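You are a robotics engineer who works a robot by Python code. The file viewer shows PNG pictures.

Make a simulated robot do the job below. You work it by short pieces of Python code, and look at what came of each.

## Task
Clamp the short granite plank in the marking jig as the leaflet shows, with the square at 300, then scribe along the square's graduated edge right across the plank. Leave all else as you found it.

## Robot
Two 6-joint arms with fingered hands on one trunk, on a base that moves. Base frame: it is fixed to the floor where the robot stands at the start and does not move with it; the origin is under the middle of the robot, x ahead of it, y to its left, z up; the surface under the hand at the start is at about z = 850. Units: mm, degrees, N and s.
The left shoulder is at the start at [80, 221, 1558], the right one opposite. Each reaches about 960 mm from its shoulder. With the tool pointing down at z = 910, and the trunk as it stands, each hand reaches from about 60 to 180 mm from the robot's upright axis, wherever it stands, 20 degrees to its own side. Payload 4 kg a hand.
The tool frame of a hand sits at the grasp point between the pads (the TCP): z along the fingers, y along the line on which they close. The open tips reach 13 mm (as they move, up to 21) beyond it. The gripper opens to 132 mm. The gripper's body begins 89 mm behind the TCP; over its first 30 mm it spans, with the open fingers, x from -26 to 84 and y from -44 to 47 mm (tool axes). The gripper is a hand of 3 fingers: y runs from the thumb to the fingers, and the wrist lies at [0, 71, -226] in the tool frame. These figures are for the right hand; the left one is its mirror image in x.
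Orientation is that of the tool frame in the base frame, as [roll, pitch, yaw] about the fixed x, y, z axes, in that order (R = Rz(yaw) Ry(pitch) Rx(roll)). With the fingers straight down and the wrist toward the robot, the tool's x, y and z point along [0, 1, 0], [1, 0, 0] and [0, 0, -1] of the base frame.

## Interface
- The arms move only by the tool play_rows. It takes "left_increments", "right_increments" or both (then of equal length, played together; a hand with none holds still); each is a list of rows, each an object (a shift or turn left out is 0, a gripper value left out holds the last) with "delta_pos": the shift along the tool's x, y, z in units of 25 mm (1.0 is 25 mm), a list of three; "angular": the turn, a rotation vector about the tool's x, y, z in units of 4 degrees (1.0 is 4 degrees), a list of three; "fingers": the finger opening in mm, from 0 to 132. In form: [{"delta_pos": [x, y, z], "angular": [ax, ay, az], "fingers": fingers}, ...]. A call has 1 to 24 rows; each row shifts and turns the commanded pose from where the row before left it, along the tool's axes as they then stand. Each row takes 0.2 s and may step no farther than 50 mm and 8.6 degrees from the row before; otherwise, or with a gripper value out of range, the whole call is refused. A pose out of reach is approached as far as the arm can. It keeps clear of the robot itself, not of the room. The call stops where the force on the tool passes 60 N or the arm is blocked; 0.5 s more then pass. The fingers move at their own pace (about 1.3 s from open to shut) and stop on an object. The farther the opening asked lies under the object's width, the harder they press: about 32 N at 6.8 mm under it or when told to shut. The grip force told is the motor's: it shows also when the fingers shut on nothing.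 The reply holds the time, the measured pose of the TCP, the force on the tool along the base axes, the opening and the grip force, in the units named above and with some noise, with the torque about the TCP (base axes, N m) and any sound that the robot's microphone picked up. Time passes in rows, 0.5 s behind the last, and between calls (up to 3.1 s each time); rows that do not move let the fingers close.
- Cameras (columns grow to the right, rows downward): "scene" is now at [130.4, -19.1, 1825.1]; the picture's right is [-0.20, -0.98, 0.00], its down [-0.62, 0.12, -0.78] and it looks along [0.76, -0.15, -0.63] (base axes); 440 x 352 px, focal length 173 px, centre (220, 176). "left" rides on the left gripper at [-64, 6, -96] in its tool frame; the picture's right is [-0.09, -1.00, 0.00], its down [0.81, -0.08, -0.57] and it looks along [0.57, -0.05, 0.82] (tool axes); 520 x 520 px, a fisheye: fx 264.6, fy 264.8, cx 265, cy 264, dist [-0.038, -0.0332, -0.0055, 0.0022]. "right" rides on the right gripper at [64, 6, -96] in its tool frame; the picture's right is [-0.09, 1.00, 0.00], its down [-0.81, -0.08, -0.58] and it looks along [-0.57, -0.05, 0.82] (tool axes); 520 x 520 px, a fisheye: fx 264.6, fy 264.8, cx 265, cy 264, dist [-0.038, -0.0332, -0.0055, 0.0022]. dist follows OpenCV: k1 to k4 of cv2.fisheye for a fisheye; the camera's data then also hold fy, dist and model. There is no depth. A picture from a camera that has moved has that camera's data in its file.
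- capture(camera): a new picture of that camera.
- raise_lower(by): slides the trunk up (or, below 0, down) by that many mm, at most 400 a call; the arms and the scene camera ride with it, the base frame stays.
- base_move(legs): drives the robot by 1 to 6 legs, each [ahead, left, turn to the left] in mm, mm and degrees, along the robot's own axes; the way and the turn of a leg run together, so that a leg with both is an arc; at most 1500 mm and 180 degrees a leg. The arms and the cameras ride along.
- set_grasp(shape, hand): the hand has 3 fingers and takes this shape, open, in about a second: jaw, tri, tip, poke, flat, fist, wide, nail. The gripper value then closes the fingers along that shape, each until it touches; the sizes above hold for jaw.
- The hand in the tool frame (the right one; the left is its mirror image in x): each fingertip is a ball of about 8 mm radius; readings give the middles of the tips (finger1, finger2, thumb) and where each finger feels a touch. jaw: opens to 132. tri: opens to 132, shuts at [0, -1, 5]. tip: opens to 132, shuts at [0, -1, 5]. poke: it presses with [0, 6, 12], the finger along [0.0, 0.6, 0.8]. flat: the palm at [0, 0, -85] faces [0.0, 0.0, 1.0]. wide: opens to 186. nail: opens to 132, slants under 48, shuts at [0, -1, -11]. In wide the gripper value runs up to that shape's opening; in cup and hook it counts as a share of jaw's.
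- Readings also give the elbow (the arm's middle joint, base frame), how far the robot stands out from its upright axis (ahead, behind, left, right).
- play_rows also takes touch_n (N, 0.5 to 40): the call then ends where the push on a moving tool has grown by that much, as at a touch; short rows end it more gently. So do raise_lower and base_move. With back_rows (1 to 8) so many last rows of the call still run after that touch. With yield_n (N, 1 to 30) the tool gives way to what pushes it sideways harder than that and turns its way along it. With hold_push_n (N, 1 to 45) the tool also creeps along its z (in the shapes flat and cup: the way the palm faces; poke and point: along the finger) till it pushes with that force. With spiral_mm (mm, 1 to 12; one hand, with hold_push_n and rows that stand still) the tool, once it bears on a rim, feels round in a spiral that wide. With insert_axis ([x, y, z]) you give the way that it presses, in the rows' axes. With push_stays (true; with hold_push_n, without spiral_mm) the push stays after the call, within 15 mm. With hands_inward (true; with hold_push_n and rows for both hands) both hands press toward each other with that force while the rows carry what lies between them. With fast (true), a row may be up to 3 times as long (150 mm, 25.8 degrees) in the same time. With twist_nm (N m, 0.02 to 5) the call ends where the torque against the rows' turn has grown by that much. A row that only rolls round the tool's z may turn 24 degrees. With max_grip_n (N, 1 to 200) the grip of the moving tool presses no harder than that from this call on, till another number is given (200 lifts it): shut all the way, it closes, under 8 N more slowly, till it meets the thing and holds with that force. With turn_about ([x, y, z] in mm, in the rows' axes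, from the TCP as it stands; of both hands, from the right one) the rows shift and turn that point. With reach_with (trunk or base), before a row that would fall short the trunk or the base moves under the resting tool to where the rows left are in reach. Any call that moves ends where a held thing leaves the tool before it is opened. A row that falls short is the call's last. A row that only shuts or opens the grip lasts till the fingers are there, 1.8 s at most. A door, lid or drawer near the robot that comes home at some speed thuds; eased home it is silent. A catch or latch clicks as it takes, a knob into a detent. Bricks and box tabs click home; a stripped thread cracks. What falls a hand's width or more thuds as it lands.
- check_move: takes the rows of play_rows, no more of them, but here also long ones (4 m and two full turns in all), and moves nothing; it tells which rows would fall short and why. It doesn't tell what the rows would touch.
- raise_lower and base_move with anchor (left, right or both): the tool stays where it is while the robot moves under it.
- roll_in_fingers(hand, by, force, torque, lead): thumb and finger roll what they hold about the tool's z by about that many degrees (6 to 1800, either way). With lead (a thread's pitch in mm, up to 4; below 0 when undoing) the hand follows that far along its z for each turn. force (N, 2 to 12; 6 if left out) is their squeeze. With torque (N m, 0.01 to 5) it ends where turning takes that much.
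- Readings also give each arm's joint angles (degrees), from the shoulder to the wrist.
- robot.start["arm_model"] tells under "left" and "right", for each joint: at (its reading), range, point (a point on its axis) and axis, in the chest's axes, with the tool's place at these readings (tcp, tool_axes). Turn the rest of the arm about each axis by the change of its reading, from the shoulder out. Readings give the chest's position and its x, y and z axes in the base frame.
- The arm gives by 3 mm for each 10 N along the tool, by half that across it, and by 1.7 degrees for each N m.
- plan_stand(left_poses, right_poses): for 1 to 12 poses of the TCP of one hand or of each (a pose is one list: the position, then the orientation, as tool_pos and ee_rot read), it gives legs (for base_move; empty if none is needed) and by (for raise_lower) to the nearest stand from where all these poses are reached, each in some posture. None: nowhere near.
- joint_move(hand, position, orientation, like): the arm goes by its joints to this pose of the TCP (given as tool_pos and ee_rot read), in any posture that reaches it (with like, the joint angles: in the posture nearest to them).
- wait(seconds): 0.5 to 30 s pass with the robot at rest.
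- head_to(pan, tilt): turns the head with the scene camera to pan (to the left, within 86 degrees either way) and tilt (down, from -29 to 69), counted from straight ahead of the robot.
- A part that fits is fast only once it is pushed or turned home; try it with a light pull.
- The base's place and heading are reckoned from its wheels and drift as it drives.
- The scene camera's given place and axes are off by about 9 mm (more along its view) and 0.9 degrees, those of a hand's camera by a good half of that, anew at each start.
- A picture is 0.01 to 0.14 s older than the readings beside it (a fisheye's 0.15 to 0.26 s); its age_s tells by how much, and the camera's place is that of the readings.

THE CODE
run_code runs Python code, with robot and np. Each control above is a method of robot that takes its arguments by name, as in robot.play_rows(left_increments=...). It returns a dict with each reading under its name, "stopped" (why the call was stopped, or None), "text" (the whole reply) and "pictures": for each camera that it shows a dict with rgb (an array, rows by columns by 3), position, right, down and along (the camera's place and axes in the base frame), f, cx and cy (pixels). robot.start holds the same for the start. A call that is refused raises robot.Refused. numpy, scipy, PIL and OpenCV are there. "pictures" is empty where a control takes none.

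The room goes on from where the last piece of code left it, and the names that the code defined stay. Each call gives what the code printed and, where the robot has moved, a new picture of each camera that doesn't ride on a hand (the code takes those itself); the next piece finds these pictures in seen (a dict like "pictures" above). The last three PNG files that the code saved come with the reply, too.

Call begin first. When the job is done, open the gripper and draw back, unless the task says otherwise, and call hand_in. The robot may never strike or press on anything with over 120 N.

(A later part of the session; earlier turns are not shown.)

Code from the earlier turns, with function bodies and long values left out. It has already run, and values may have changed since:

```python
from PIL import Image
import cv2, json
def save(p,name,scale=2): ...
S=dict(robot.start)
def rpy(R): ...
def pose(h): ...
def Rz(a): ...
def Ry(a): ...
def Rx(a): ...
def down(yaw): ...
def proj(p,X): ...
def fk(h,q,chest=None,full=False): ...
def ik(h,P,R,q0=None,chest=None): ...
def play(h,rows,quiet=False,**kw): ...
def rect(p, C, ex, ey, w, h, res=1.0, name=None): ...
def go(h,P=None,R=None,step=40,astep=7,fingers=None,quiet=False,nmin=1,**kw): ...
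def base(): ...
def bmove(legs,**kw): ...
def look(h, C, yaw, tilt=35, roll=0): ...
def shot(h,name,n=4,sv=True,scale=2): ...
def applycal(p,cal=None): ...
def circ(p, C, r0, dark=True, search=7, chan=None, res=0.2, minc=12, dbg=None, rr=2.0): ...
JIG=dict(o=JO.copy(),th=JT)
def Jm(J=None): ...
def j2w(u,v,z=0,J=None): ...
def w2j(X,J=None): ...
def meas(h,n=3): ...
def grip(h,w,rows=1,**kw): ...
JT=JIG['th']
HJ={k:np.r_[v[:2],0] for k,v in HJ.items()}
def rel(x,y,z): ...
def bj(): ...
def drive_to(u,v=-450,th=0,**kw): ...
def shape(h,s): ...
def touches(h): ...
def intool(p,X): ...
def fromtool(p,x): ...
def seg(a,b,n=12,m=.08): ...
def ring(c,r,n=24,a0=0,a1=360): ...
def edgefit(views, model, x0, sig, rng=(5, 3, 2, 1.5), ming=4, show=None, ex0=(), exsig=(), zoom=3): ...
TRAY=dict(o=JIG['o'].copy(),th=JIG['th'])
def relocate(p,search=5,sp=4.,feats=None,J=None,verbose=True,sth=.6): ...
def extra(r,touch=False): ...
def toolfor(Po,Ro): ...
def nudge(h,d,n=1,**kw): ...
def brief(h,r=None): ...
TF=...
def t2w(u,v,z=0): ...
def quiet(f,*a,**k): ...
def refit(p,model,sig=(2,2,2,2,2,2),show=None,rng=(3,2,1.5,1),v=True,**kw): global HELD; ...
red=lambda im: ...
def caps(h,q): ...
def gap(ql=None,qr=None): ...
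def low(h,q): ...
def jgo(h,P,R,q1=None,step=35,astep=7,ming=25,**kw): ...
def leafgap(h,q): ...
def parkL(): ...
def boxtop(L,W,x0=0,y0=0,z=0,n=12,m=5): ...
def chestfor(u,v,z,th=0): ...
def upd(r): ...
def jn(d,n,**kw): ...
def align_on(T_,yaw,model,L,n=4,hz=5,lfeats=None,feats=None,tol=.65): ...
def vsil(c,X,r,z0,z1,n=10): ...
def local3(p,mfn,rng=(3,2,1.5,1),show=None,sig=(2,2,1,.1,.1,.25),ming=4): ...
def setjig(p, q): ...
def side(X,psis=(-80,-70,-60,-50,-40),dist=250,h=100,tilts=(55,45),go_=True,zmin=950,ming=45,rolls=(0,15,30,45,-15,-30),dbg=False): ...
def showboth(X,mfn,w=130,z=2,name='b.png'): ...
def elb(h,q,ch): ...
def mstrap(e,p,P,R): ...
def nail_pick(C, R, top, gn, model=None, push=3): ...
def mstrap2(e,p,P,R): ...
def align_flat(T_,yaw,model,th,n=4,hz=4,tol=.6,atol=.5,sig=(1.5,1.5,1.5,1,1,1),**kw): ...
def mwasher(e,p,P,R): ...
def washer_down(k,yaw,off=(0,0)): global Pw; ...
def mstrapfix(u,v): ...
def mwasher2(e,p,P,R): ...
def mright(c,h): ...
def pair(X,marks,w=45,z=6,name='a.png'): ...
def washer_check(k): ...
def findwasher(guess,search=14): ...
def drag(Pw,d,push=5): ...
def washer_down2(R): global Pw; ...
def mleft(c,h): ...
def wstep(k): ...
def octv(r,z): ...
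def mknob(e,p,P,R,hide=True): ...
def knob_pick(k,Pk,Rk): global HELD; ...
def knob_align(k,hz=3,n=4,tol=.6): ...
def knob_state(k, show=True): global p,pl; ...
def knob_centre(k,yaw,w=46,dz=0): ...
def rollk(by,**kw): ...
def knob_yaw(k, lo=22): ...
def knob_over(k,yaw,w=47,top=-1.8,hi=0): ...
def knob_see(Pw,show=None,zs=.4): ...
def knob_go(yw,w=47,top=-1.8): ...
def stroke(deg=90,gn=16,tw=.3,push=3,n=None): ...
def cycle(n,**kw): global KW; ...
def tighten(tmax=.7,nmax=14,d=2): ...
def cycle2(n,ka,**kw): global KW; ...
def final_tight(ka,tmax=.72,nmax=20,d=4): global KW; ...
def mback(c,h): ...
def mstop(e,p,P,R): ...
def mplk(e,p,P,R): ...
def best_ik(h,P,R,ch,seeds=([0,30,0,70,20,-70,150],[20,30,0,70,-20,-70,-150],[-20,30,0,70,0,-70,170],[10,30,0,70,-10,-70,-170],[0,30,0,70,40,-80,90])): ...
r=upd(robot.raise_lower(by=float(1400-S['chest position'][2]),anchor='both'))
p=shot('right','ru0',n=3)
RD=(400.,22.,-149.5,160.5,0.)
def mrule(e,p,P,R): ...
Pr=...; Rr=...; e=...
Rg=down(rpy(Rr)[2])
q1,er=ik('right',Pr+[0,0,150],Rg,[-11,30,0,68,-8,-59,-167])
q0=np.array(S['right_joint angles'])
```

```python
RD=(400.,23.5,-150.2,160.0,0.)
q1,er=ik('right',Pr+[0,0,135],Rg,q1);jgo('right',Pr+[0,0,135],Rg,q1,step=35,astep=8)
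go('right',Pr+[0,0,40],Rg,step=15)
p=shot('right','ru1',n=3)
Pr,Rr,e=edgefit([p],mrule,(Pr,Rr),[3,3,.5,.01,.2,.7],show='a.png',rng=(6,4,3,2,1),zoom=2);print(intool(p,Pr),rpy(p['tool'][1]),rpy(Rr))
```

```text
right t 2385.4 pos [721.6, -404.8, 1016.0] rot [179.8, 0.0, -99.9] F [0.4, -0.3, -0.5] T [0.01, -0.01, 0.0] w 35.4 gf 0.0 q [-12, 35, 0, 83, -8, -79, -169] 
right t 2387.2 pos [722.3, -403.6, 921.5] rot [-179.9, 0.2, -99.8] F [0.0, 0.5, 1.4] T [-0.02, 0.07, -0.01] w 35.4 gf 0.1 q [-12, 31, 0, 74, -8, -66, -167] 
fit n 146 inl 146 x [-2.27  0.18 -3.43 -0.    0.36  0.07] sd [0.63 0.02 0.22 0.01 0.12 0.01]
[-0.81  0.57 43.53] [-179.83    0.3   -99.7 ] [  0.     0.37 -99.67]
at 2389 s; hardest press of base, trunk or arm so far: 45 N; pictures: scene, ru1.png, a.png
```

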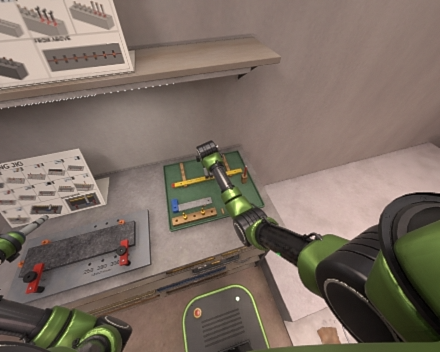

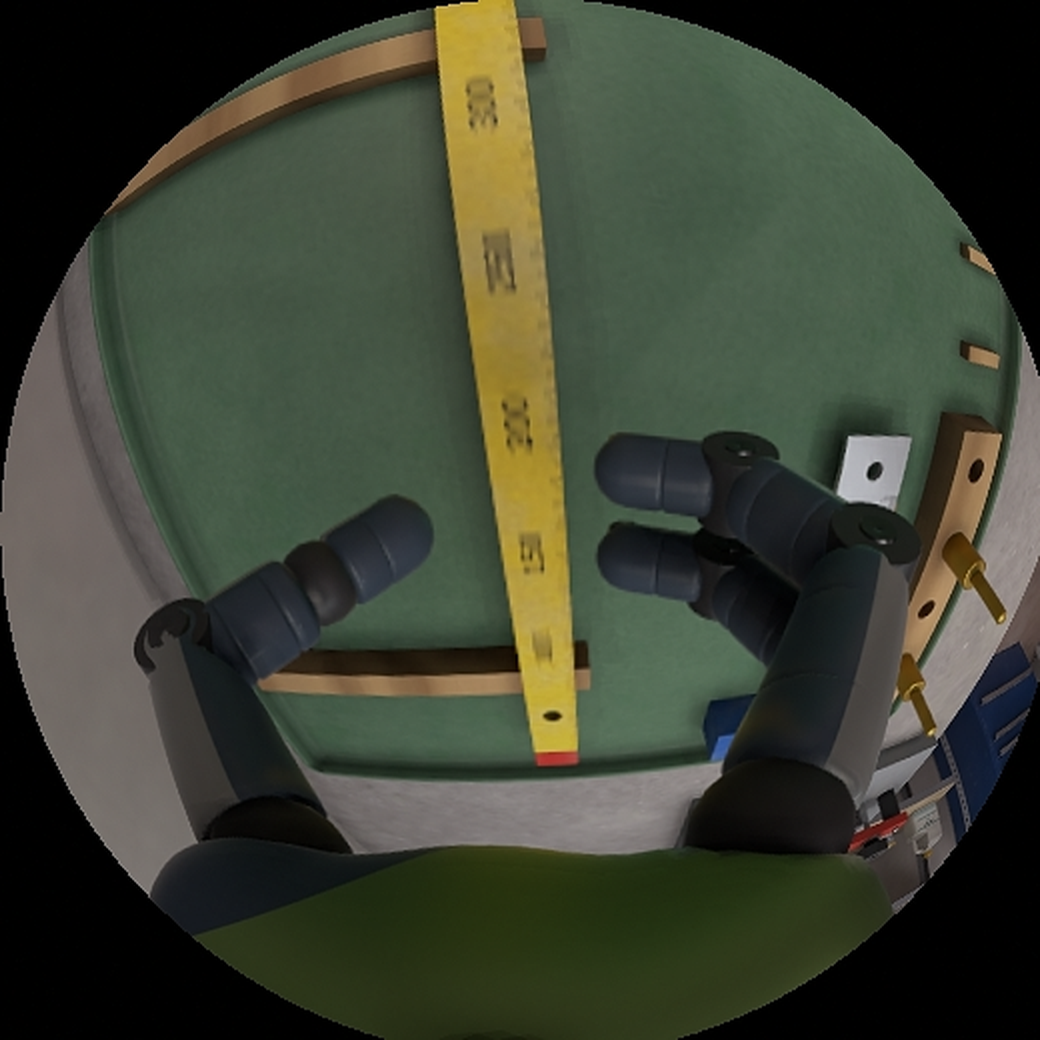

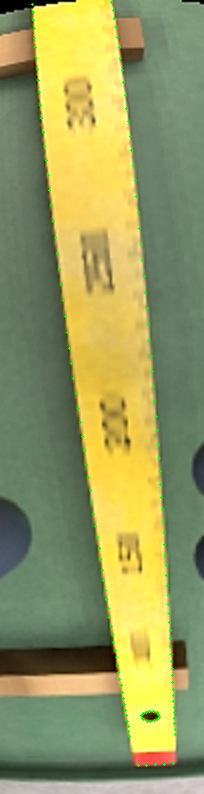

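```python
RD=(400.,22.95,-150.2,160.0,0.)
Pr,Rr,e=edgefit([p],mrule,(Pr+[0,0,3.4],Rr),[3,3,.5,.01,.2,.7],rng=(3,2,1));print(intool(p,Pr),Pr)
grip('right',6,max_grip_n=12,quiet=True)
Rg=down(rpy(Rr)[2]);go('right',Pr+[0,0,8],Rg,step=8,touch_n=2.5,quiet=True)
p=shot('right','t',n=2,sv=False);Pr,Rr,e=quiet(edgefit,[p],mrule,(Pr,Rr),[3,3,.5,.01,.2,.7],rng=(4,3,2,1));print(intool(p,Pr),Pr)
r=nudge('right',[0,0,-14],14,touch_n=2);play('right',[{}]*5,hold_push_n=2);meas('right',3);brief('right');touches('right');print(S['right_fingertips'])
p=shot('right','ru2',n=3)
def mrule2(e,p,P,R):
    L,W,xl,xr,yh=e if len(e) else RD
    if p['hand']=='right': return np.vstack([seg((-200,s*W/2,0),(-45,s*W/2,0),30,.02) for s in (1,-1)]+[seg((22,s*W/2,0),(150,s*W/2,0),34,.02) for s in (1,-1)]+[ring((xl,yh,0),4.3,14),seg((-200,-W/2,0),(-200,W/2,0),6),seg((-185,-W/2,0),(-185,W/2,0),6)])
Pr,Rr,e=edgefit([p],mrule2,(Pr,Rr),[3,3,1,.01,.2,.7],rng=(4,3,2,1),show='a.png',zoom=2);print(intool(p,Pr),Pr)
```

```text
fit n 143 inl 143 x [ 4.17 -0.21 -0.02 -0.   -0.2  -0.02] sd [0.61 0.02 0.2  0.01 0.1  0.01]
[ 3.35  0.76 40.16] [ 721.07 -406.68  881.32]
[-0.95  0.6   7.28] [ 721.45 -406.06  880.51]
right t 2396.4 pos [722.2, -406.8, 878.8] rot [179.9, -0.4, -99.7] F [-1.1, 0.3, 0.8] T [-0.01, 0.02, 0.0] w 5.8 gf 0.1 q [-12, 30, 0, 68, -9, -59, -166] STOP
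   > stopped in row 14 (right hand): the force on the tool changed by as much as was asked; the commanded pose now lies on the row's line, as far along as the tool got
right t 2397.6 pos [721.9, -406.7, 878.7] rot [-180.0, -0.4, -99.7] F [-0.3, -0.9, 2.0] T [-0.01, -0.04, -0.02] w 6.4 gf 0.1 q [-12, 30, 0, 68, -9, -59, -166] 
right t 2399.2 pos [722.1, -406.7, 878.9] rot [-180.0, -0.4, -99.7] F [0.1, -0.8, 3.2] T [0.0, -0.03, -0.01] w 5.5 gf 0.1 q [-12, 30, 0, 68, -9, -59, -166] 
right_touch [None, None, [-2.4, -9.8, -0.7]]
[[13.0, 10.7, -11.1], [-12.1, 11.8, -11.7], [0.1, -11.2, -11.6]]
fit n 136 inl 136 x [-0.78 -0.08  0.92 -0.   -0.07  0.01] sd [0.54 0.02 0.12 0.01 0.06 0.01]
[-1.25  0.69 -2.77] [ 721.5  -405.27  881.43]
at 2401 s; hardest press of base, trunk or arm so far: 45 N; pictures: scene, ru2.png, a.png
```

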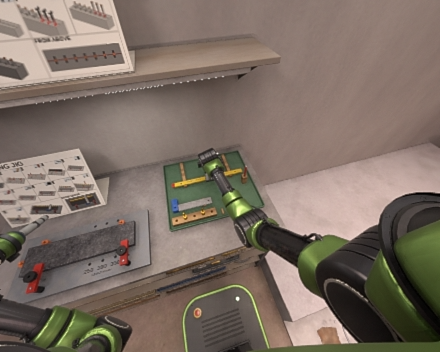

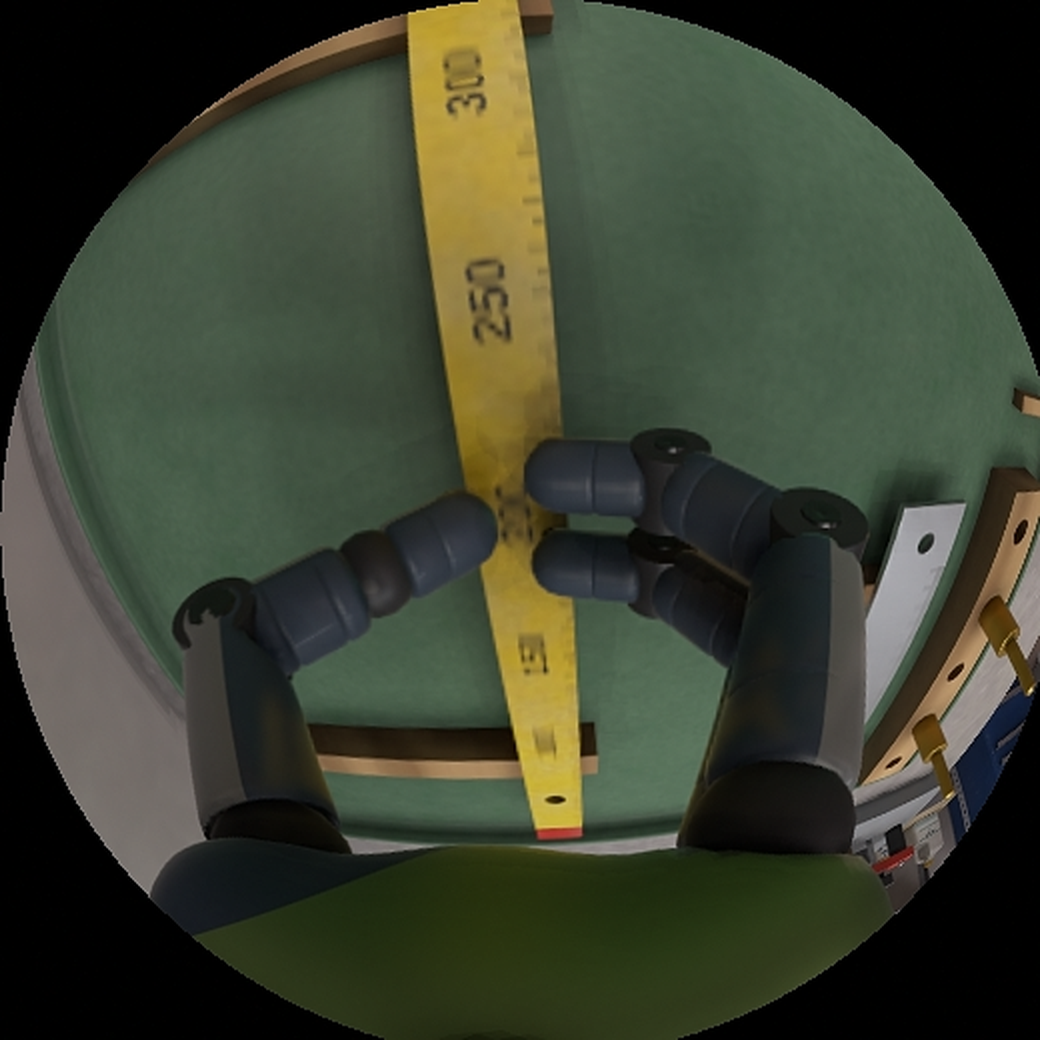

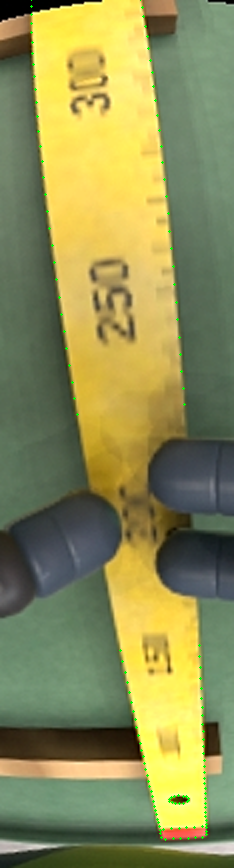

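```python
nudge('right',[0,0,5],2,quiet=True);grip('right',30,quiet=True)
def rule_see(show=None,zs=1):
    global Pr,Rr
    p=shot('right','t',n=2,sv=False);Pr,Rr,e=quiet(edgefit,[p],mrule2,(Pr,Rr),[3,3,zs,.01,.3,.7],rng=(4,3,2,1),show=show,zoom=2);e=intool(p,Pr);print('  rule in tool',e,rpy(Rx(180)@p['tool'][1].T@Rr));return e
e=rule_see()
nudge('right',Rg@np.array([e[0],e[1]+.3,0]),quiet=True);e=rule_see()
r=nudge('right',[0,0,-(e[2]+7)],6,touch_n=3);e=rule_see()
if abs(e[2]+7)>.8: nudge('right',[0,0,-(e[2]+7)],2,touch_n=3,quiet=True);e=rule_see()
grip('right',0,max_grip_n=10);touches('right');print(S['right_fingertips']);e=rule_see()
```

```text
rule in tool [-0.9   0.26 -0.04] [0.1  0.34 0.01]
  rule in tool [-0.27  0.32  1.29] [0.1  0.32 0.  ]
right t 2406.5 pos [719.7, -406.7, 873.9] rot [179.9, -0.4, -99.7] F [0.0, -1.1, 0.3] T [-0.01, 0.02, -0.02] w 29.9 gf 0.0 q [-12, 30, 0, 68, -9, -59, -166] 
  rule in tool [ 0.07 -0.74 -7.22] [0.1  0.34 0.01]
right t 2409.0 pos [719.8, -405.7, 875.2] rot [-180.0, -0.4, -99.7] F [-0.8, -0.4, 3.5] T [0.02, -0.04, 0.01] w 14.3 gf 9.3 q [-12, 30, 0, 68, -9, -59, -166] 
right_touch [[11.0, 10.7, -4.0], [-11.6, 9.8, -5.1], [-0.4, -13.4, -3.5]]
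[[11.8, 15.0, -11.1], [-11.8, 14.7, -10.7], [-0.4, -15.4, -12.3]]
  rule in tool [-0.11 -1.64 -5.92] [-0.    0.3  -0.06]
at 2410 s; hardest press of base, trunk or arm so far: 45 N; pictures: scene
```

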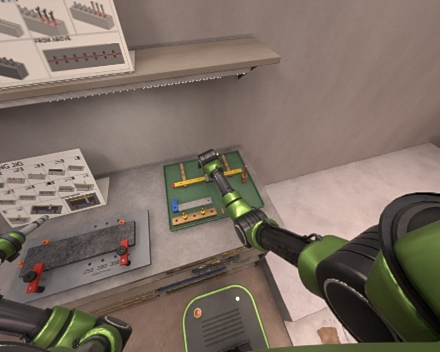

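```python
nudge('right',[0,0,9],4)
p=shot('right','t',n=2,sv=False);HELD=(np.array([0,-1.5,-5.]),Rx(180))
for i in range(5):
    p=shot('right','t',n=2,sv=False);refit(p,mrule2,sig=(1,1,1.5,.01,2,1),rng=(5,3,2,1),show='a.png',zoom=2);print(S['time_s'],S['right_grip_width'],S['right_grip_force'],S['right_force'],S['right_touch'])
    upd(robot.wait(seconds=3))
```

```text
right t 2411.4 pos [721.5, -407.1, 881.4] rot [179.9, -0.4, -99.7] F [-0.3, 0.2, -0.4] T [0.0, 0.01, 0.01] w 13.6 gf 9.8 q [-12, 30, 0, 69, -9, -60, -166] 
held [-0.19 -1.99 -5.72] [-0.    0.19 -0.09] fit n 135 inl 135 
2413.4 13.6 10.1 [0.5, 0.0, -2.1] [[11.3, 9.1, -4.3], [-12.2, 10.0, -4.7], [-0.7, -13.2, -3.0]]
held [-0.27 -1.79 -5.53] [-0.    0.17 -0.08] fit n 135 inl 135 
2417.5 13.9 10.1 [-0.8, 0.6, -1.6] [[11.1, 10.1, -3.1], [-12.0, 10.3, -3.0], [0.4, -12.9, -2.9]]
held [-0.21 -1.79 -5.52] [-0.    0.19 -0.08] fit n 135 inl 135 
2421.5 13.9 10.5 [-0.1, 0.5, -1.4] [[10.7, 9.6, -3.7], [-11.4, 9.8, -3.3], [-0.3, -12.9, -3.6]]
held [-0.16 -1.79 -5.53] [-0.    0.18 -0.08] fit n 135 inl 135 
2425.5 13.9 10.0 [0.2, -0.8, -0.8] [[11.0, 9.5, -2.9], [-11.9, 9.6, -2.5], [0.2, -12.6, -2.9]]
held [-0.15 -1.79 -5.51] [-0.    0.19 -0.08] fit n 135 inl 135 
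2429.5 13.9 10.1 [0.0, -0.1, -2.4] [[10.9, 9.8, -2.6], [-12.0, 10.0, -2.6], [-0.1, -13.8, -3.0]]
at 2433 s; hardest press of base, trunk or arm so far: 45 N; pictures: scene, a.png
```

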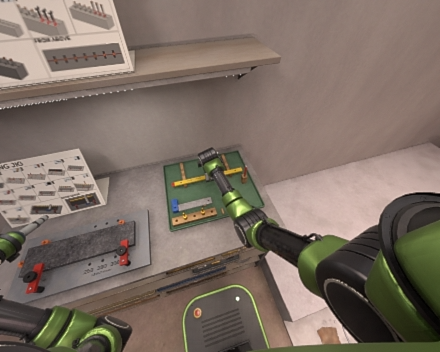

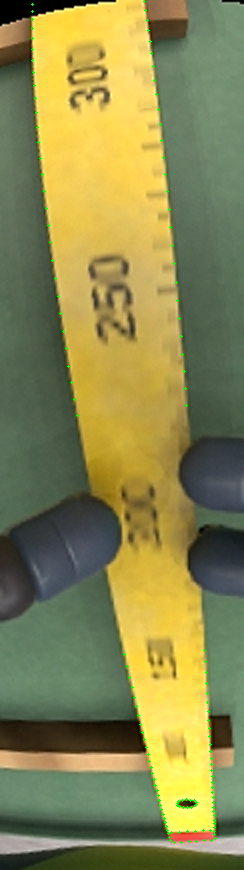

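```python
def rchk(show=None):
    p=shot('right','t',n=2,sv=False);refit(p,mrule2,sig=(1,1,1.5,.01,2,1),rng=(5,3,2,1),show=show,zoom=2);print('   w',S['right_grip_width'],'gf',S['right_grip_force']);return p
nudge('right',[0,0,14],3,quiet=True)
bmove([[0,40,0]]);rchk()
nudge('right',[0,0,22],4,quiet=True)
bmove([[-25,70,0]]);rchk('a.png');print(w2j(pose('right')[0]),bj())
```

```text
base [  47.3 -148.2   -9.3] stop None
held [-0.44 -1.79 -5.44] [-0.    0.16 -0.09] fit n 135 inl 135 
   w 13.9 gf 10.1
base [ 38.9 -71.7  -9.8] stop None
held [-0.53 -1.77 -5.46] [-0.    0.12 -0.09] fit n 136 inl 136 
   w 13.9 gf 9.0
[410.76 267.73  44.76] (array([ 290.54, -437.48]), np.float64(-1.2356521302223662))
at 2440 s; hardest press of base, trunk or arm so far: 45 N; pictures: scene, a.png
```

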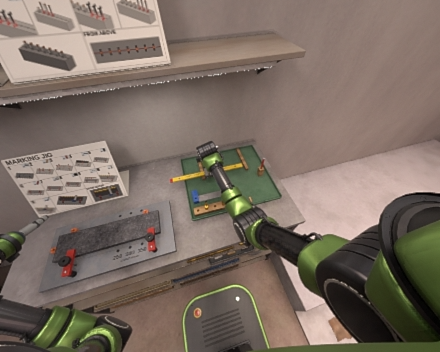

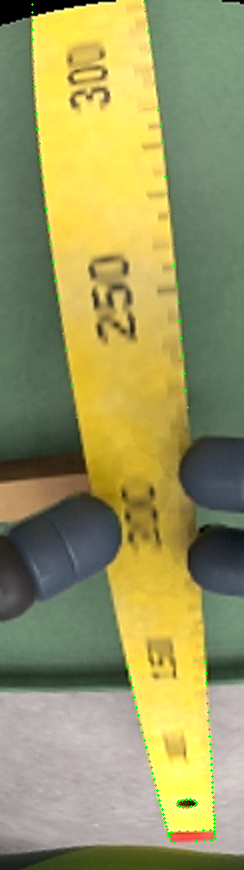

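```python
P,R=pose('right');J=w2j(P)
go('right',j2w(J[0],150,66),down(base()[2]-90),step=8,astep=2);rchk()
drive_to(60,-440);rchk();print(w2j(pose('right')[0]),bj())
drive_to(-200,-440);p=rchk();save(p,'t.png');print(w2j(pose('right')[0]),bj())
```

```text
right t 2443.7 pos [600.3, -279.4, 937.8] rot [179.8, 0.3, -99.7] F [-0.7, 0.2, -1.0] T [0.01, -0.01, -0.01] w 13.9 gf 9.6 q [-14, 14, 0, 103, -9, -78, -167] 
held [-0.39 -1.79 -5.35] [-0.    0.15 -0.09] fit n 135 inl 135 
   w 13.3 gf 10.0
base [ 63.  150.7  -8.7] stop None
held [-0.36 -2.04 -5.22] [-0.    0.19 -0.11] fit n 136 inl 135 
   w 13.2 gf 10.2
[178.67 145.2   65.16] (array([  67.22, -446.64]), np.float64(-0.13565213022236478))
base [107.1 407.7  -8.7] stop None
held [-0.23 -2.03 -5.14] [-0.    0.25 -0.11] fit n 136 inl 136 
   w 13.2 gf 9.4
[-83.55 150.92  65.26] (array([-193.49, -441.31]), np.float64(-0.13565213022236478))
at 2452 s; hardest press of base, trunk or arm so far: 45 N; pictures: scene, t.png
```

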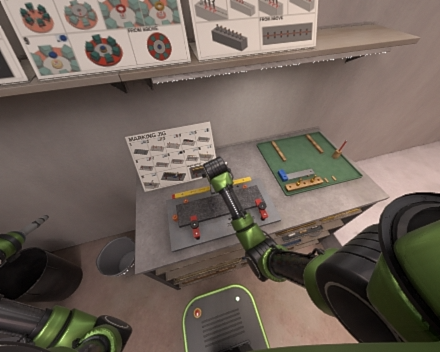

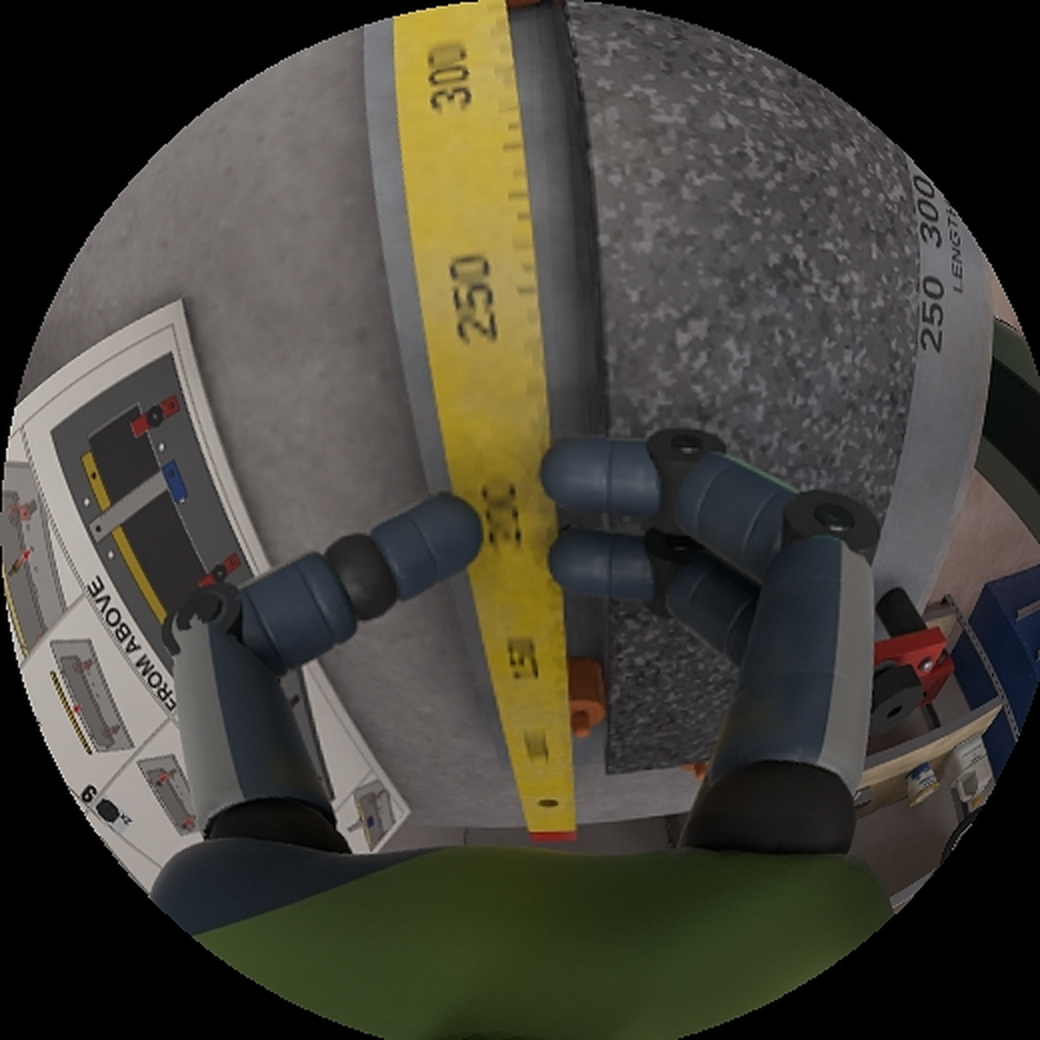

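```python
grip('left',60,quiet=True)
cands=[]
for yaw in (180,165,150,195):
  for tilt in (5,15,25):
    C=j2w(-234,139,185);P,R=look('left',C,JT+yaw,tilt)
    q,e=ik('left',P,R,[20,10,0,100,40,-90,80]);q0=np.array(S['left_joint angles']);ts=np.linspace(0,1,10)
    print(yaw,tilt,round(e,1),np.round(q).astype(int),'tcp',np.round(w2j(P)),'gap',round(gap(ql=q)),round(min(gap(ql=q0+(q-q0)*t) for t in ts)),'low',round(low('left',q)),round(min(low('left',q0+(q-q0)*t) for t in ts)),'leaf',round(min(leafgap('left',q0+(q-q0)*t) for t in ts)))
```

```text
180 5 0.0 [ -15   14    0  106   38 -100  117] tcp [-228.   84.   84.] gap 49 49 low 930 930 leaf 157
180 15 0.0 [-16  10   0 108  34 -91 110] tcp [-228.  102.   76.] gap 47 47 low 922 922 leaf 144
180 25 0.0 [-17   7   0 109  32 -82 103] tcp [-228.  122.   71.] gap 49 49 low 918 918 leaf 130
165 5 0.0 [ -13   16    0  103   43 -109  105] tcp [-242.   84.   84.] gap 69 69 low 930 930 leaf 152
165 15 0.0 [ -12   12    0  106   41 -101   97] tcp [-238.  102.   76.] gap 62 62 low 922 922 leaf 139
165 25 0.0 [-12   9   0 107  41 -92  89] tcp [-233.  121.   71.] gap 58 58 low 918 918 leaf 124
150 5 10.9 [ -11   17    0  100   45 -116   92] tcp [-256.   88.   84.] gap 75 75 low 926 926 leaf 142
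150 15 0.0 [ -10   15    0  101   46 -111   84] tcp [-247.  104.   76.] gap 76 76 low 922 922 leaf 131
150 25 0.0 [  -9   12    0  103   47 -103   76] tcp [-237.  121.   71.] gap 73 73 low 918 918 leaf 117
195 5 0.0 [-19  13   0 107  30 -91 131] tcp [-214.   87.   84.] gap 35 35 low 930 930 leaf 151
195 15 0.0 [-20   9   0 109  24 -83 125] tcp [-218.  105.   76.] gap 40 40 low 922 922 leaf 138
195 25 0.0 [-22   6   0 110  19 -74 120] tcp [-224.  124.   71.] gap 45 45 low 918 918 leaf 124
at 2454 s; hardest press of base, trunk or arm so far: 45 N; pictures: scene
```

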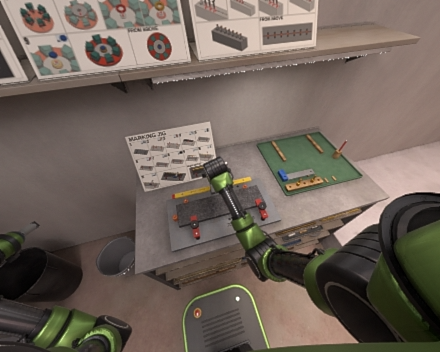

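```python
P,R=look('left',j2w(-236,139,250),JT+168,18);q,e=ik('left',P,R,[-12,12,0,106,41,-101,97]);print(q,e)
q0=np.array(S['left_joint angles']);print([round(low('left',q0+(q-q0)*t)) for t in np.linspace(0,1,8)])
jgo('left',P,R,q,quiet=True)
P,R=look('left',j2w(-235,139,183),JT+165,6);go('left',P,R,step=15,astep=4,touch_n=5)
pl=shot('left','tl',n=4,sv=True);p=rchk()
```

```text
[ -12.89   14.8     0.    112.92   41.06 -104.32  103.89] 2.553850705381699e-13
[1042, 1041, 977, 979, 981, 983, 985, 985]
left t 2462.0 pos [635.1, 376.8, 956.0] rot [180.0, 6.2, 156.6] F [0.1, 0.3, -0.7] T [0.02, -0.01, 0.01] w 59.6 gf 0.1 q [-13, 15, 0, 105, 43, -109, 104] 
held [-0.69 -2.02 -5.07] [-0.    0.18 -0.13] fit n 136 inl 133 
   w 13.2 gf 10.0
at 2465 s; hardest press of base, trunk or arm so far: 45 N; pictures: scene, tl.png
```

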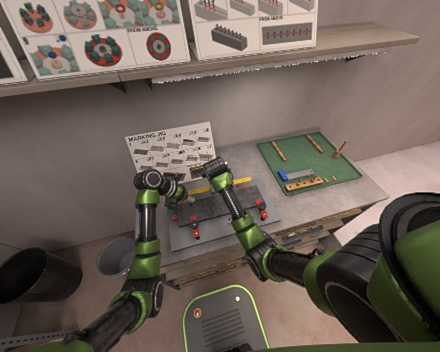

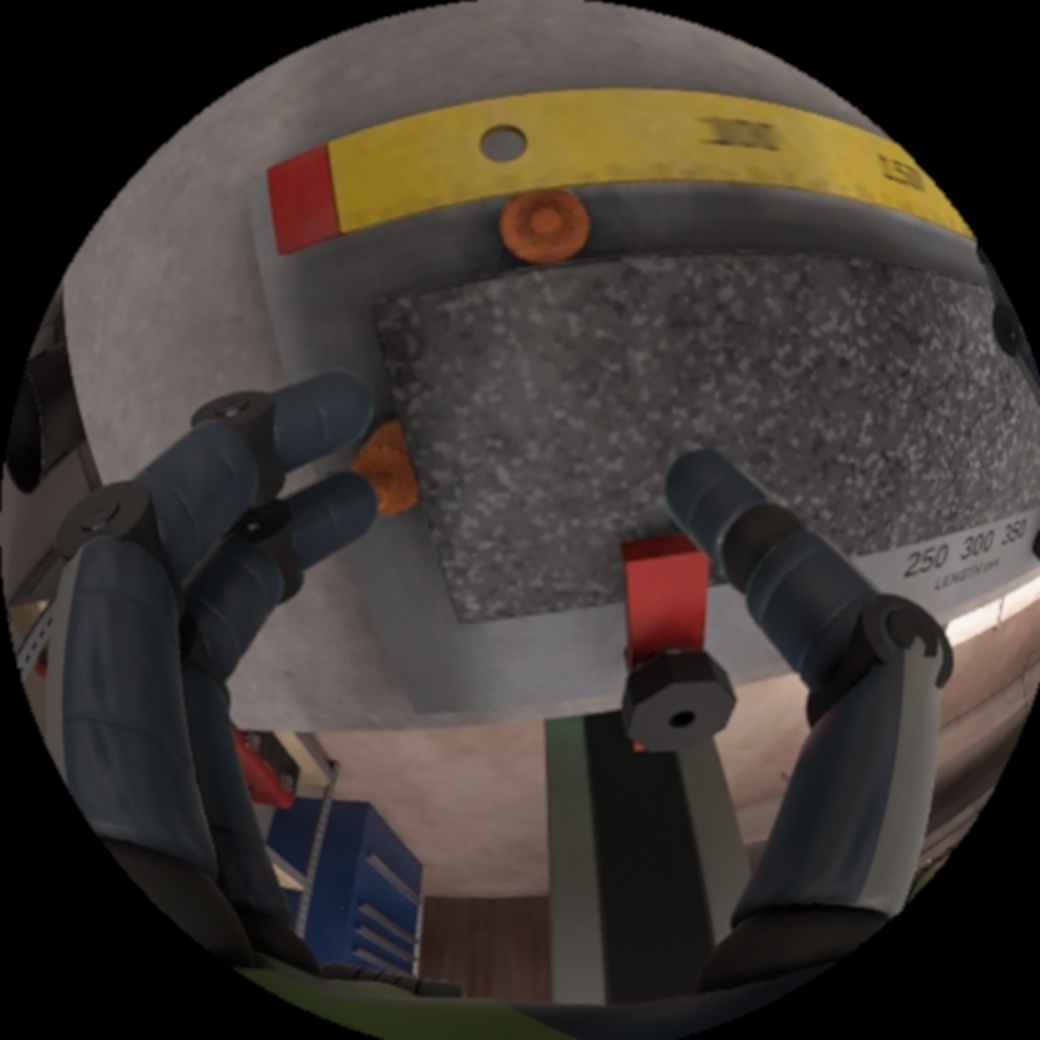

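```python
PLK=dict(z=36.6,vb=125.15,vf=15.8,ul=-282.6)
def mrl(c,h):
    z=PLK['z']
    if h=='left':
        return np.vstack([seg((-331.9,-69.5,0),(-331.9,10,0),16,.05),seg((-331.9,110,0),(-331.9,186,0),16,.05),seg((-331.9,-69.5,0),(-240,-69.5,0),16,.05),seg((-150,-69.5,0),(-100,-69.5,0),8),
          seg((PLK['ul'],PLK['vf'],z),(PLK['ul'],PLK['vb'],z),24,.04),seg((PLK['ul'],PLK['vf'],z),(-232,PLK['vf'],z),12),seg((-130,PLK['vf'],z),(-40,PLK['vf'],z),10)])
    return np.vstack([seg((-60,PLK['vb'],z),(50,PLK['vb'],z),30,.02),seg((-280,PLK['vb'],z),(-140,PLK['vb'],z),20,.02),seg((-60,189.9,0),(70,189.9,0),30,.02),seg((-330,189.9,0),(-160,189.9,0),16,.02),seg((PLK['ul'],80,z),(PLK['ul'],PLK['vb'],z),8),seg((-80,PLK['vf'],z),(0,PLK['vf'],z),14),ring(HJ['B250'],6.15,16),ring(HJ['B300'],6.15,16)])
b=local3(pl,mrl,rng=(10,7,5,3,2,1),sig=(5,5,1,.2,.2,.4),show='a.png');print(b['nfeat'],b['position'])
f=circ(b,(-232,137.3,27.4),12,False,search=5,chan=red,minc=6);print(f)
f=circ(b,(-232,137.3,38.9),3.9,False,search=2,chan=red,minc=2,rr=1);print(f)
P_,R_,e=edgefit([b],lambda e,p,P,R:np.vstack([seg((-280,e[0],36.6),(-250,e[0],36.6),8),seg((-215,e[0],36.6),(-130,e[0],36.6),16)]),(np.zeros(3),np.eye(3)),[.01]*5+[.01],ex0=(125.2,),exsig=(2,),rng=(3,2,1));print(e)
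im=rect(b,np.array([-245,135,38.9]),[1,0,0],[0,1,0],100,60,.1);im=np.ascontiguousarray(np.clip(im*1.7,0,255).astype(np.uint8))
for r_ in (4,): cv2.circle(im,(int((-232+295)*10),int((165-137.3)*10)),r_*10,(0,255,0),1)
cv2.line(im,(0,int((165-125.15)*10)),(999,int((165-125.15)*10)),(0,255,255),1);Image.fromarray(im).save('b.png')
```

```text
66 inl 63 [-240.02  124.85  173.65]
(array([-233.78,  134.62,   27.4 ]), np.float64(11.767299358522294), np.float64(0.2356112694953157), np.float64(0.7638888888888888))
(array([-233.87,  134.43,   38.9 ]), np.float64(3.505244093611897), np.float64(0.17880333297477208), np.float64(1.0))
fit n 5 inl 3 x [  0.    -0.     0.     0.    -0.     0.   125.04] sd [0.01 0.01 0.01 0.01 0.01 0.01 0.11]
[125.04]
at 2465 s; hardest press of base, trunk or arm so far: 45 N; pictures: a.png, b.png
```

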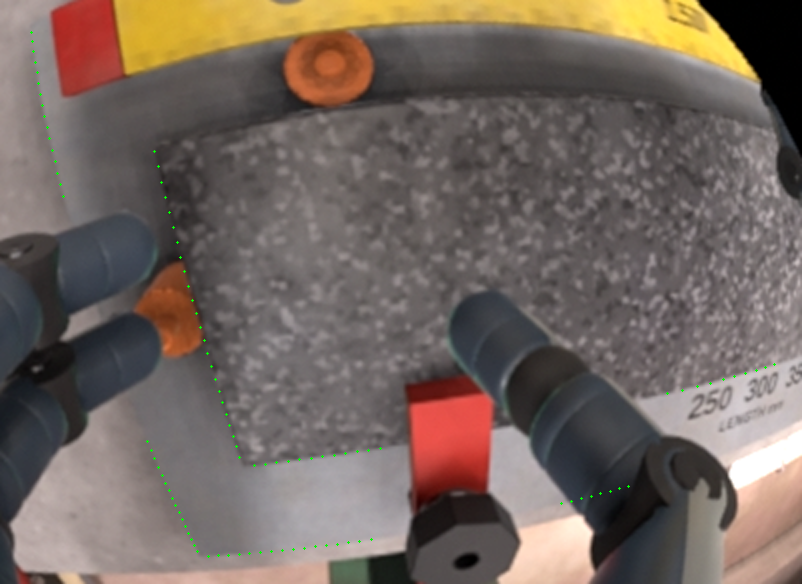

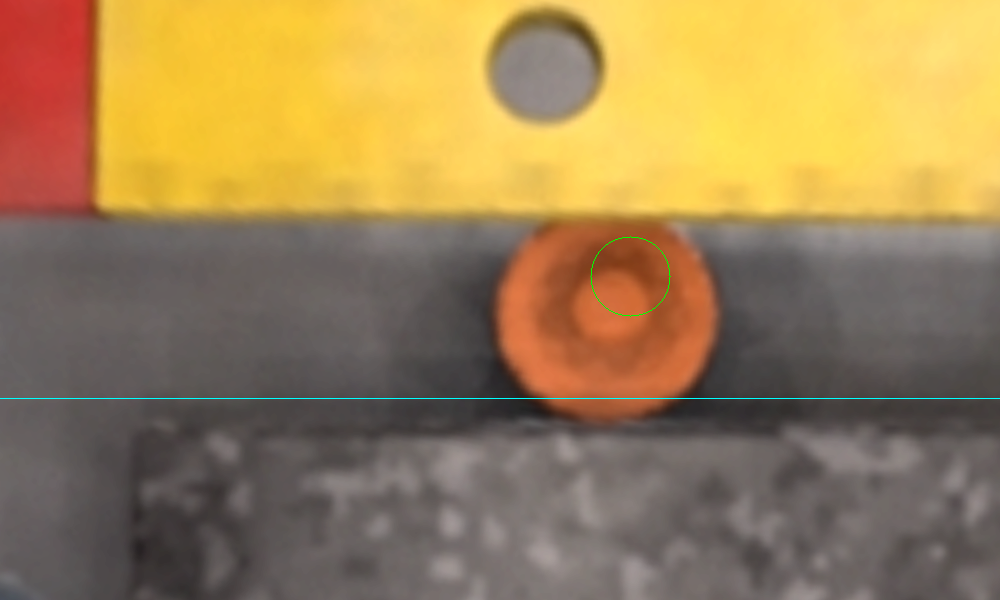

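```python
def mrl0(c,h): 
    M=mrl(c,h);return M[:-32] if h=='right' else M
a=local3(p,mrl0,rng=(14,10,7,5,3,2,1),sig=(6,8,.7,.1,.1,.5),show='a.png',ming=3);print(a['nfeat'],a['tool'][0],w2j(p['tool'][0]))
setjig(p,a);print(JIG)
b=local3(pl,mrl,rng=(7,5,3,2,1),sig=(3,3,1,.2,.2,.4),show='b.png');print(b['nfeat'],b['position'],w2j(pl['position']))
f=circ(b,(-232,137.3,27.4),12,False,search=5,chan=red,minc=6);print(f)
```

```text
93 inl 79 [-83.49 151.48  65.78] [-82.71 148.67  64.06]
{'o': array([511.32, 151.46, 871.52]), 'th': np.float64(-9.009022770223481)}
66 inl 65 [-240.04  124.8   173.58] [-232.13  129.14  178.59]
(array([-233.82,  134.56,   27.4 ]), np.float64(11.768585609626786), np.float64(0.2355448097336395), np.float64(0.7638888888888888))
at 2465 s; hardest press of base, trunk or arm so far: 45 N; pictures: a.png, b.png
```

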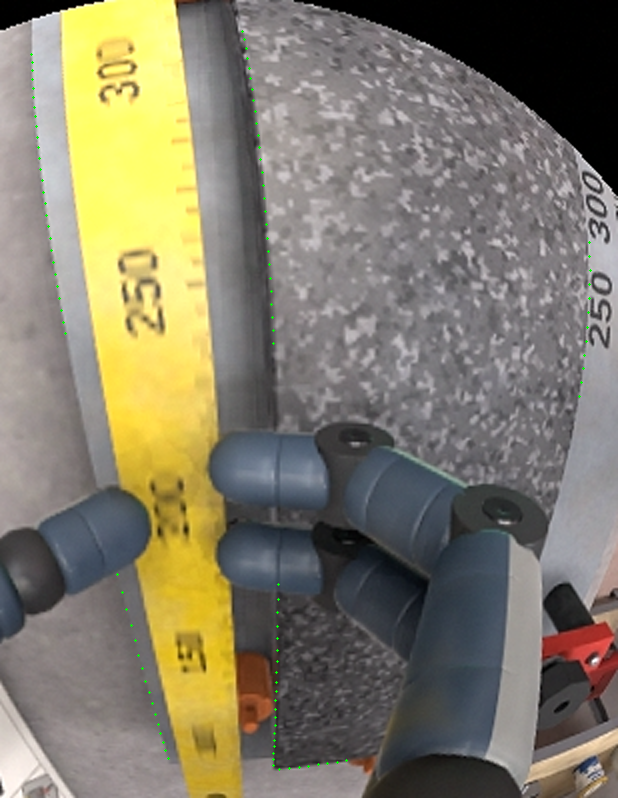

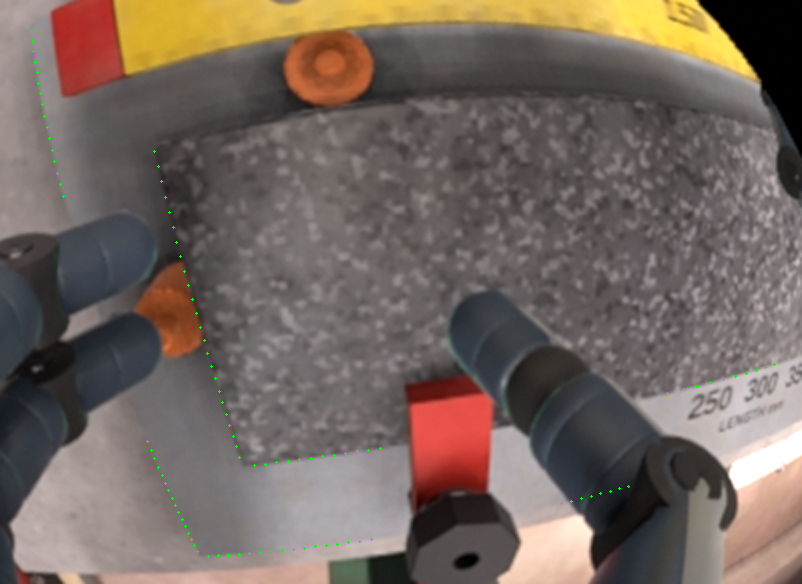

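```python
JIG['th']=-8.7;JIG['o']=p['tool'][0]-Jm()@a['tool'][0]
PINLb=np.array([-233.85,134.5]);PINL=np.array([-232.,137.4,38.9]);PINR=np.array([78.4,137.7,38.9])
bref=b
def left_frame(pl):
    q=dict(pl);q['tool']=bref['tool'];applycal(q)
    c=np.array(q['position']);Mo=mrl(c,'left')-np.r_[c,0,0,0]
    Pn,Rn,_=quiet(edgefit,[q],lambda e,p,P,R:Mo,(c,np.eye(3)),(1,1,.3,.03,.03,.1),rng=(4,3,2,1),ming=4)
    P,R=q['tool'];q['tool']=(c+Rn.T@(P-Pn),Rn.T@R);return applycal(q)
def rule_check(show=True):
    global p,pl,a,b
    p=shot('right','t',n=2,sv=False);pl=shot('left','tl',n=3,sv=False)
    refit(p,mrule2,sig=(1,1,1,.01,1,1),rng=(4,3,2,1),v=False)
    a=local3(p,mrl,rng=(4,3,2,1),sig=(2,2,.7,.1,.1,.3),ming=4);b=left_frame(pl)
    P=fromtool(a,HELD[0]);R=a['tool'][1]@HELD[1];hl=P+R@[RD[2],0,0];hr=P+R@[RD[3],0,0]
    g=np.r_[PINLb+(hl-PINL)[:2],hl[2]];f=circ(b,g,4.3,True,search=5,minc=8,chan=lambda im:im[...,1]-im[...,2]*.5)
    eL=np.r_[f[0][:2]-PINLb,hl[2]] if f else None
    print('feat',a['nfeat'],'held',HELD[0],rpy(Rx(180)@HELD[1])[1:],'| R cam: left',hl-[*PINL[:2],0],'right',hr-[*PINR[:2],0],'| L cam',eL,'r %.2f'%f[1] if f else '')
    if show:
        im=rect(b,np.r_[PINLb,38.9],[1,0,0],[0,1,0],50,50,.08);im=np.ascontiguousarray(np.clip(im*1.7,0,255).astype(np.uint8));cv2.circle(im,(312,312),44,(0,255,0),1)
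        o=cv2.resize(np.clip(p['rgb'][:430,150:350]*1.5,0,255).astype(np.uint8),None,fx=625/430,fy=625/430,interpolation=cv2.INTER_CUBIC)
        for uv in proj(a,mrl(0,'right')[:,:3]): cv2.circle(o,tuple(int(round(c)) for c in (uv-[150,0]+.5)*625/430-.5),1,(0,255,0),-1)
        Image.fromarray(np.hstack([im,o[:625]])).save('a.png')
    return eL,hl-[*PINL[:2],0],hr-[*PINR[:2],0]
go('right',*toolfor(j2w(-232-RD[2],137.5,52),Jm()),step=5,astep=1,touch_n=3)
eL,e1,e2=rule_check()
```

```text
right t 2467.2 pos [658.2, 211.3, 920.9] rot [179.9, 0.0, -98.5] F [0.2, 0.2, -1.9] T [-0.01, 0.03, 0.0] w 13.2 gf 9.3 q [-14, 11, 0, 104, -9, -76, -167] 
feat 134 inl 121 held [-0.65 -1.95 -5.36] [ 0.06 -0.14] | R cam: left [-5.39 -0.85 54.17] right [-5.6  -1.13 53.35] | L cam [-5.39 -1.45 54.17] r 4.23
at 2470 s; hardest press of base, trunk or arm so far: 45 N; pictures: scene, a.png
```

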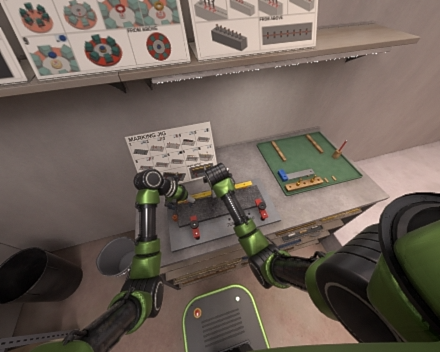

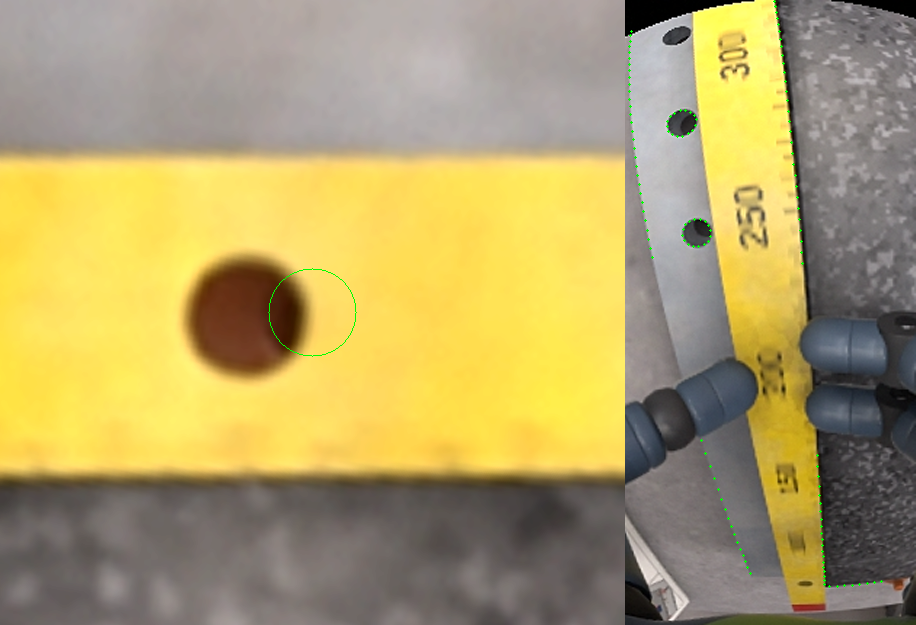

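```python
_mrl=mrl
def mrl(c,h):
    if h=='left': return _mrl(c,h)
    z=PLK['z']
    return np.vstack([seg((-60,189.9,0),(90,189.9,0),36,.02),seg((-330,189.9,0),(-170,189.9,0),20,.02),seg((PLK['ul'],85,z),(PLK['ul'],120,z),8),seg((-80,PLK['vf'],z),(0,PLK['vf'],z),14)]+[ring(HJ[k],6.15,20) for k in ('B250','B300','B350')])
jn([5.4,1.2,-6.5],3,touch_n=2)
eL,e1,e2=rule_check()
```

```text
moved [5.4, 1.2, -6.5]  at [-77.01 136.89  40.33] F [ 0.3   0.05 -0.95] T [-0.   -0.   -0.01]
feat 114 inl 112 held [ 0.44 -1.38 -5.18] [ 0.5  -0.12] | R cam: left [ 2.72  0.14 47.54] right [ 2.5   0.6  43.51] | L cam [ 1.17 -0.24 47.54] r 4.26
at 2475 s; hardest press of base, trunk or arm so far: 45 N; pictures: scene, a.png
```

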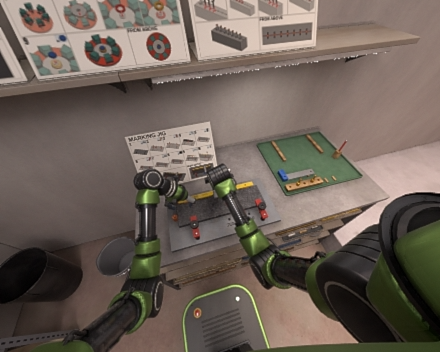

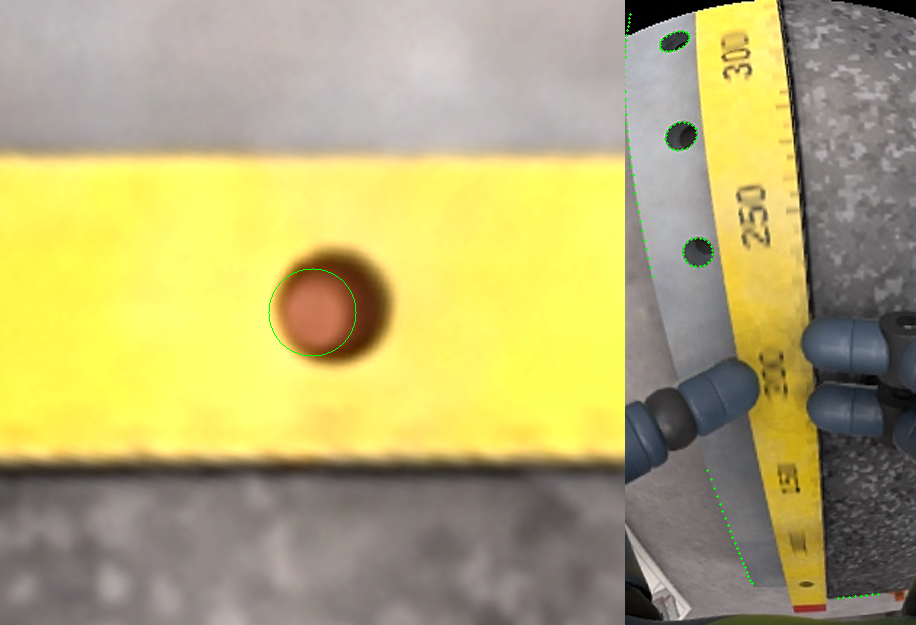

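```python
brief('right');touches('right');print(rpy(Rx(180)@Jm().T@pose('right')[1]))
def lwidth(b):
    P_,R_,e=quiet(edgefit,[b],lambda e,p,P,R:np.vstack([seg((-45,s*RD[1]/2,0),(40,s*RD[1]/2,0),24,.02) for s in (1,-1)]+[ring((0,0,0),4.25,16),seg((-49.8,-11,0),(-49.8,11,0),8)]),(np.r_[PINLb,45.],np.eye(3)),[3,3,5,.01,.5,1],rng=(8,5,3,2,1))
    print('  left end from L cam',P_-[*PINLb,0],rpy(R_)[1:]);return P_
lwidth(b)
jn([-1.1,0,1.5],1)
eL,e1,e2=rule_check();lwidth(b);print(rpy(Rx(180)@Jm().T@pose('right')[1]))
```

```text
right t 2474.5 pos [658.7, 206.0, 911.9] rot [179.9, 0.0, -98.6] F [0.2, -0.1, -2.0] T [0.01, -0.04, 0.03] w 13.0 gf 9.8 q [-14, 10, 0, 103, -9, -74, -167] 
right_touch [[11.5, 9.4, -2.8], [-10.9, 10.1, -2.7], [0.0, -12.8, -3.0]]
[-0.1  0.  -0.1]
  left end from L cam [ 1.39 -0.12 44.83] [-0.72 -0.05]
moved [-1.1, 0, 1.5]  at [-74.95 136.65  44.08] F [-0.62  0.11 -1.45] T [ 0.   -0.03  0.03]
feat 82 inl 79 held [-0.3  -1.4  -5.18] [ 0.4  -0.16] | R cam: left [ 0.63 -0.53 49.17] right [ 0.41 -0.34 45.67] | L cam [-0.17 -0.88 49.17] r 4.19
  left end from L cam [-0.01 -0.65 45.9 ] [-0.04  0.  ]
[-0.1  0.  -0.1]
at 2479 s; hardest press of base, trunk or arm so far: 45 N; pictures: scene, a.png
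```

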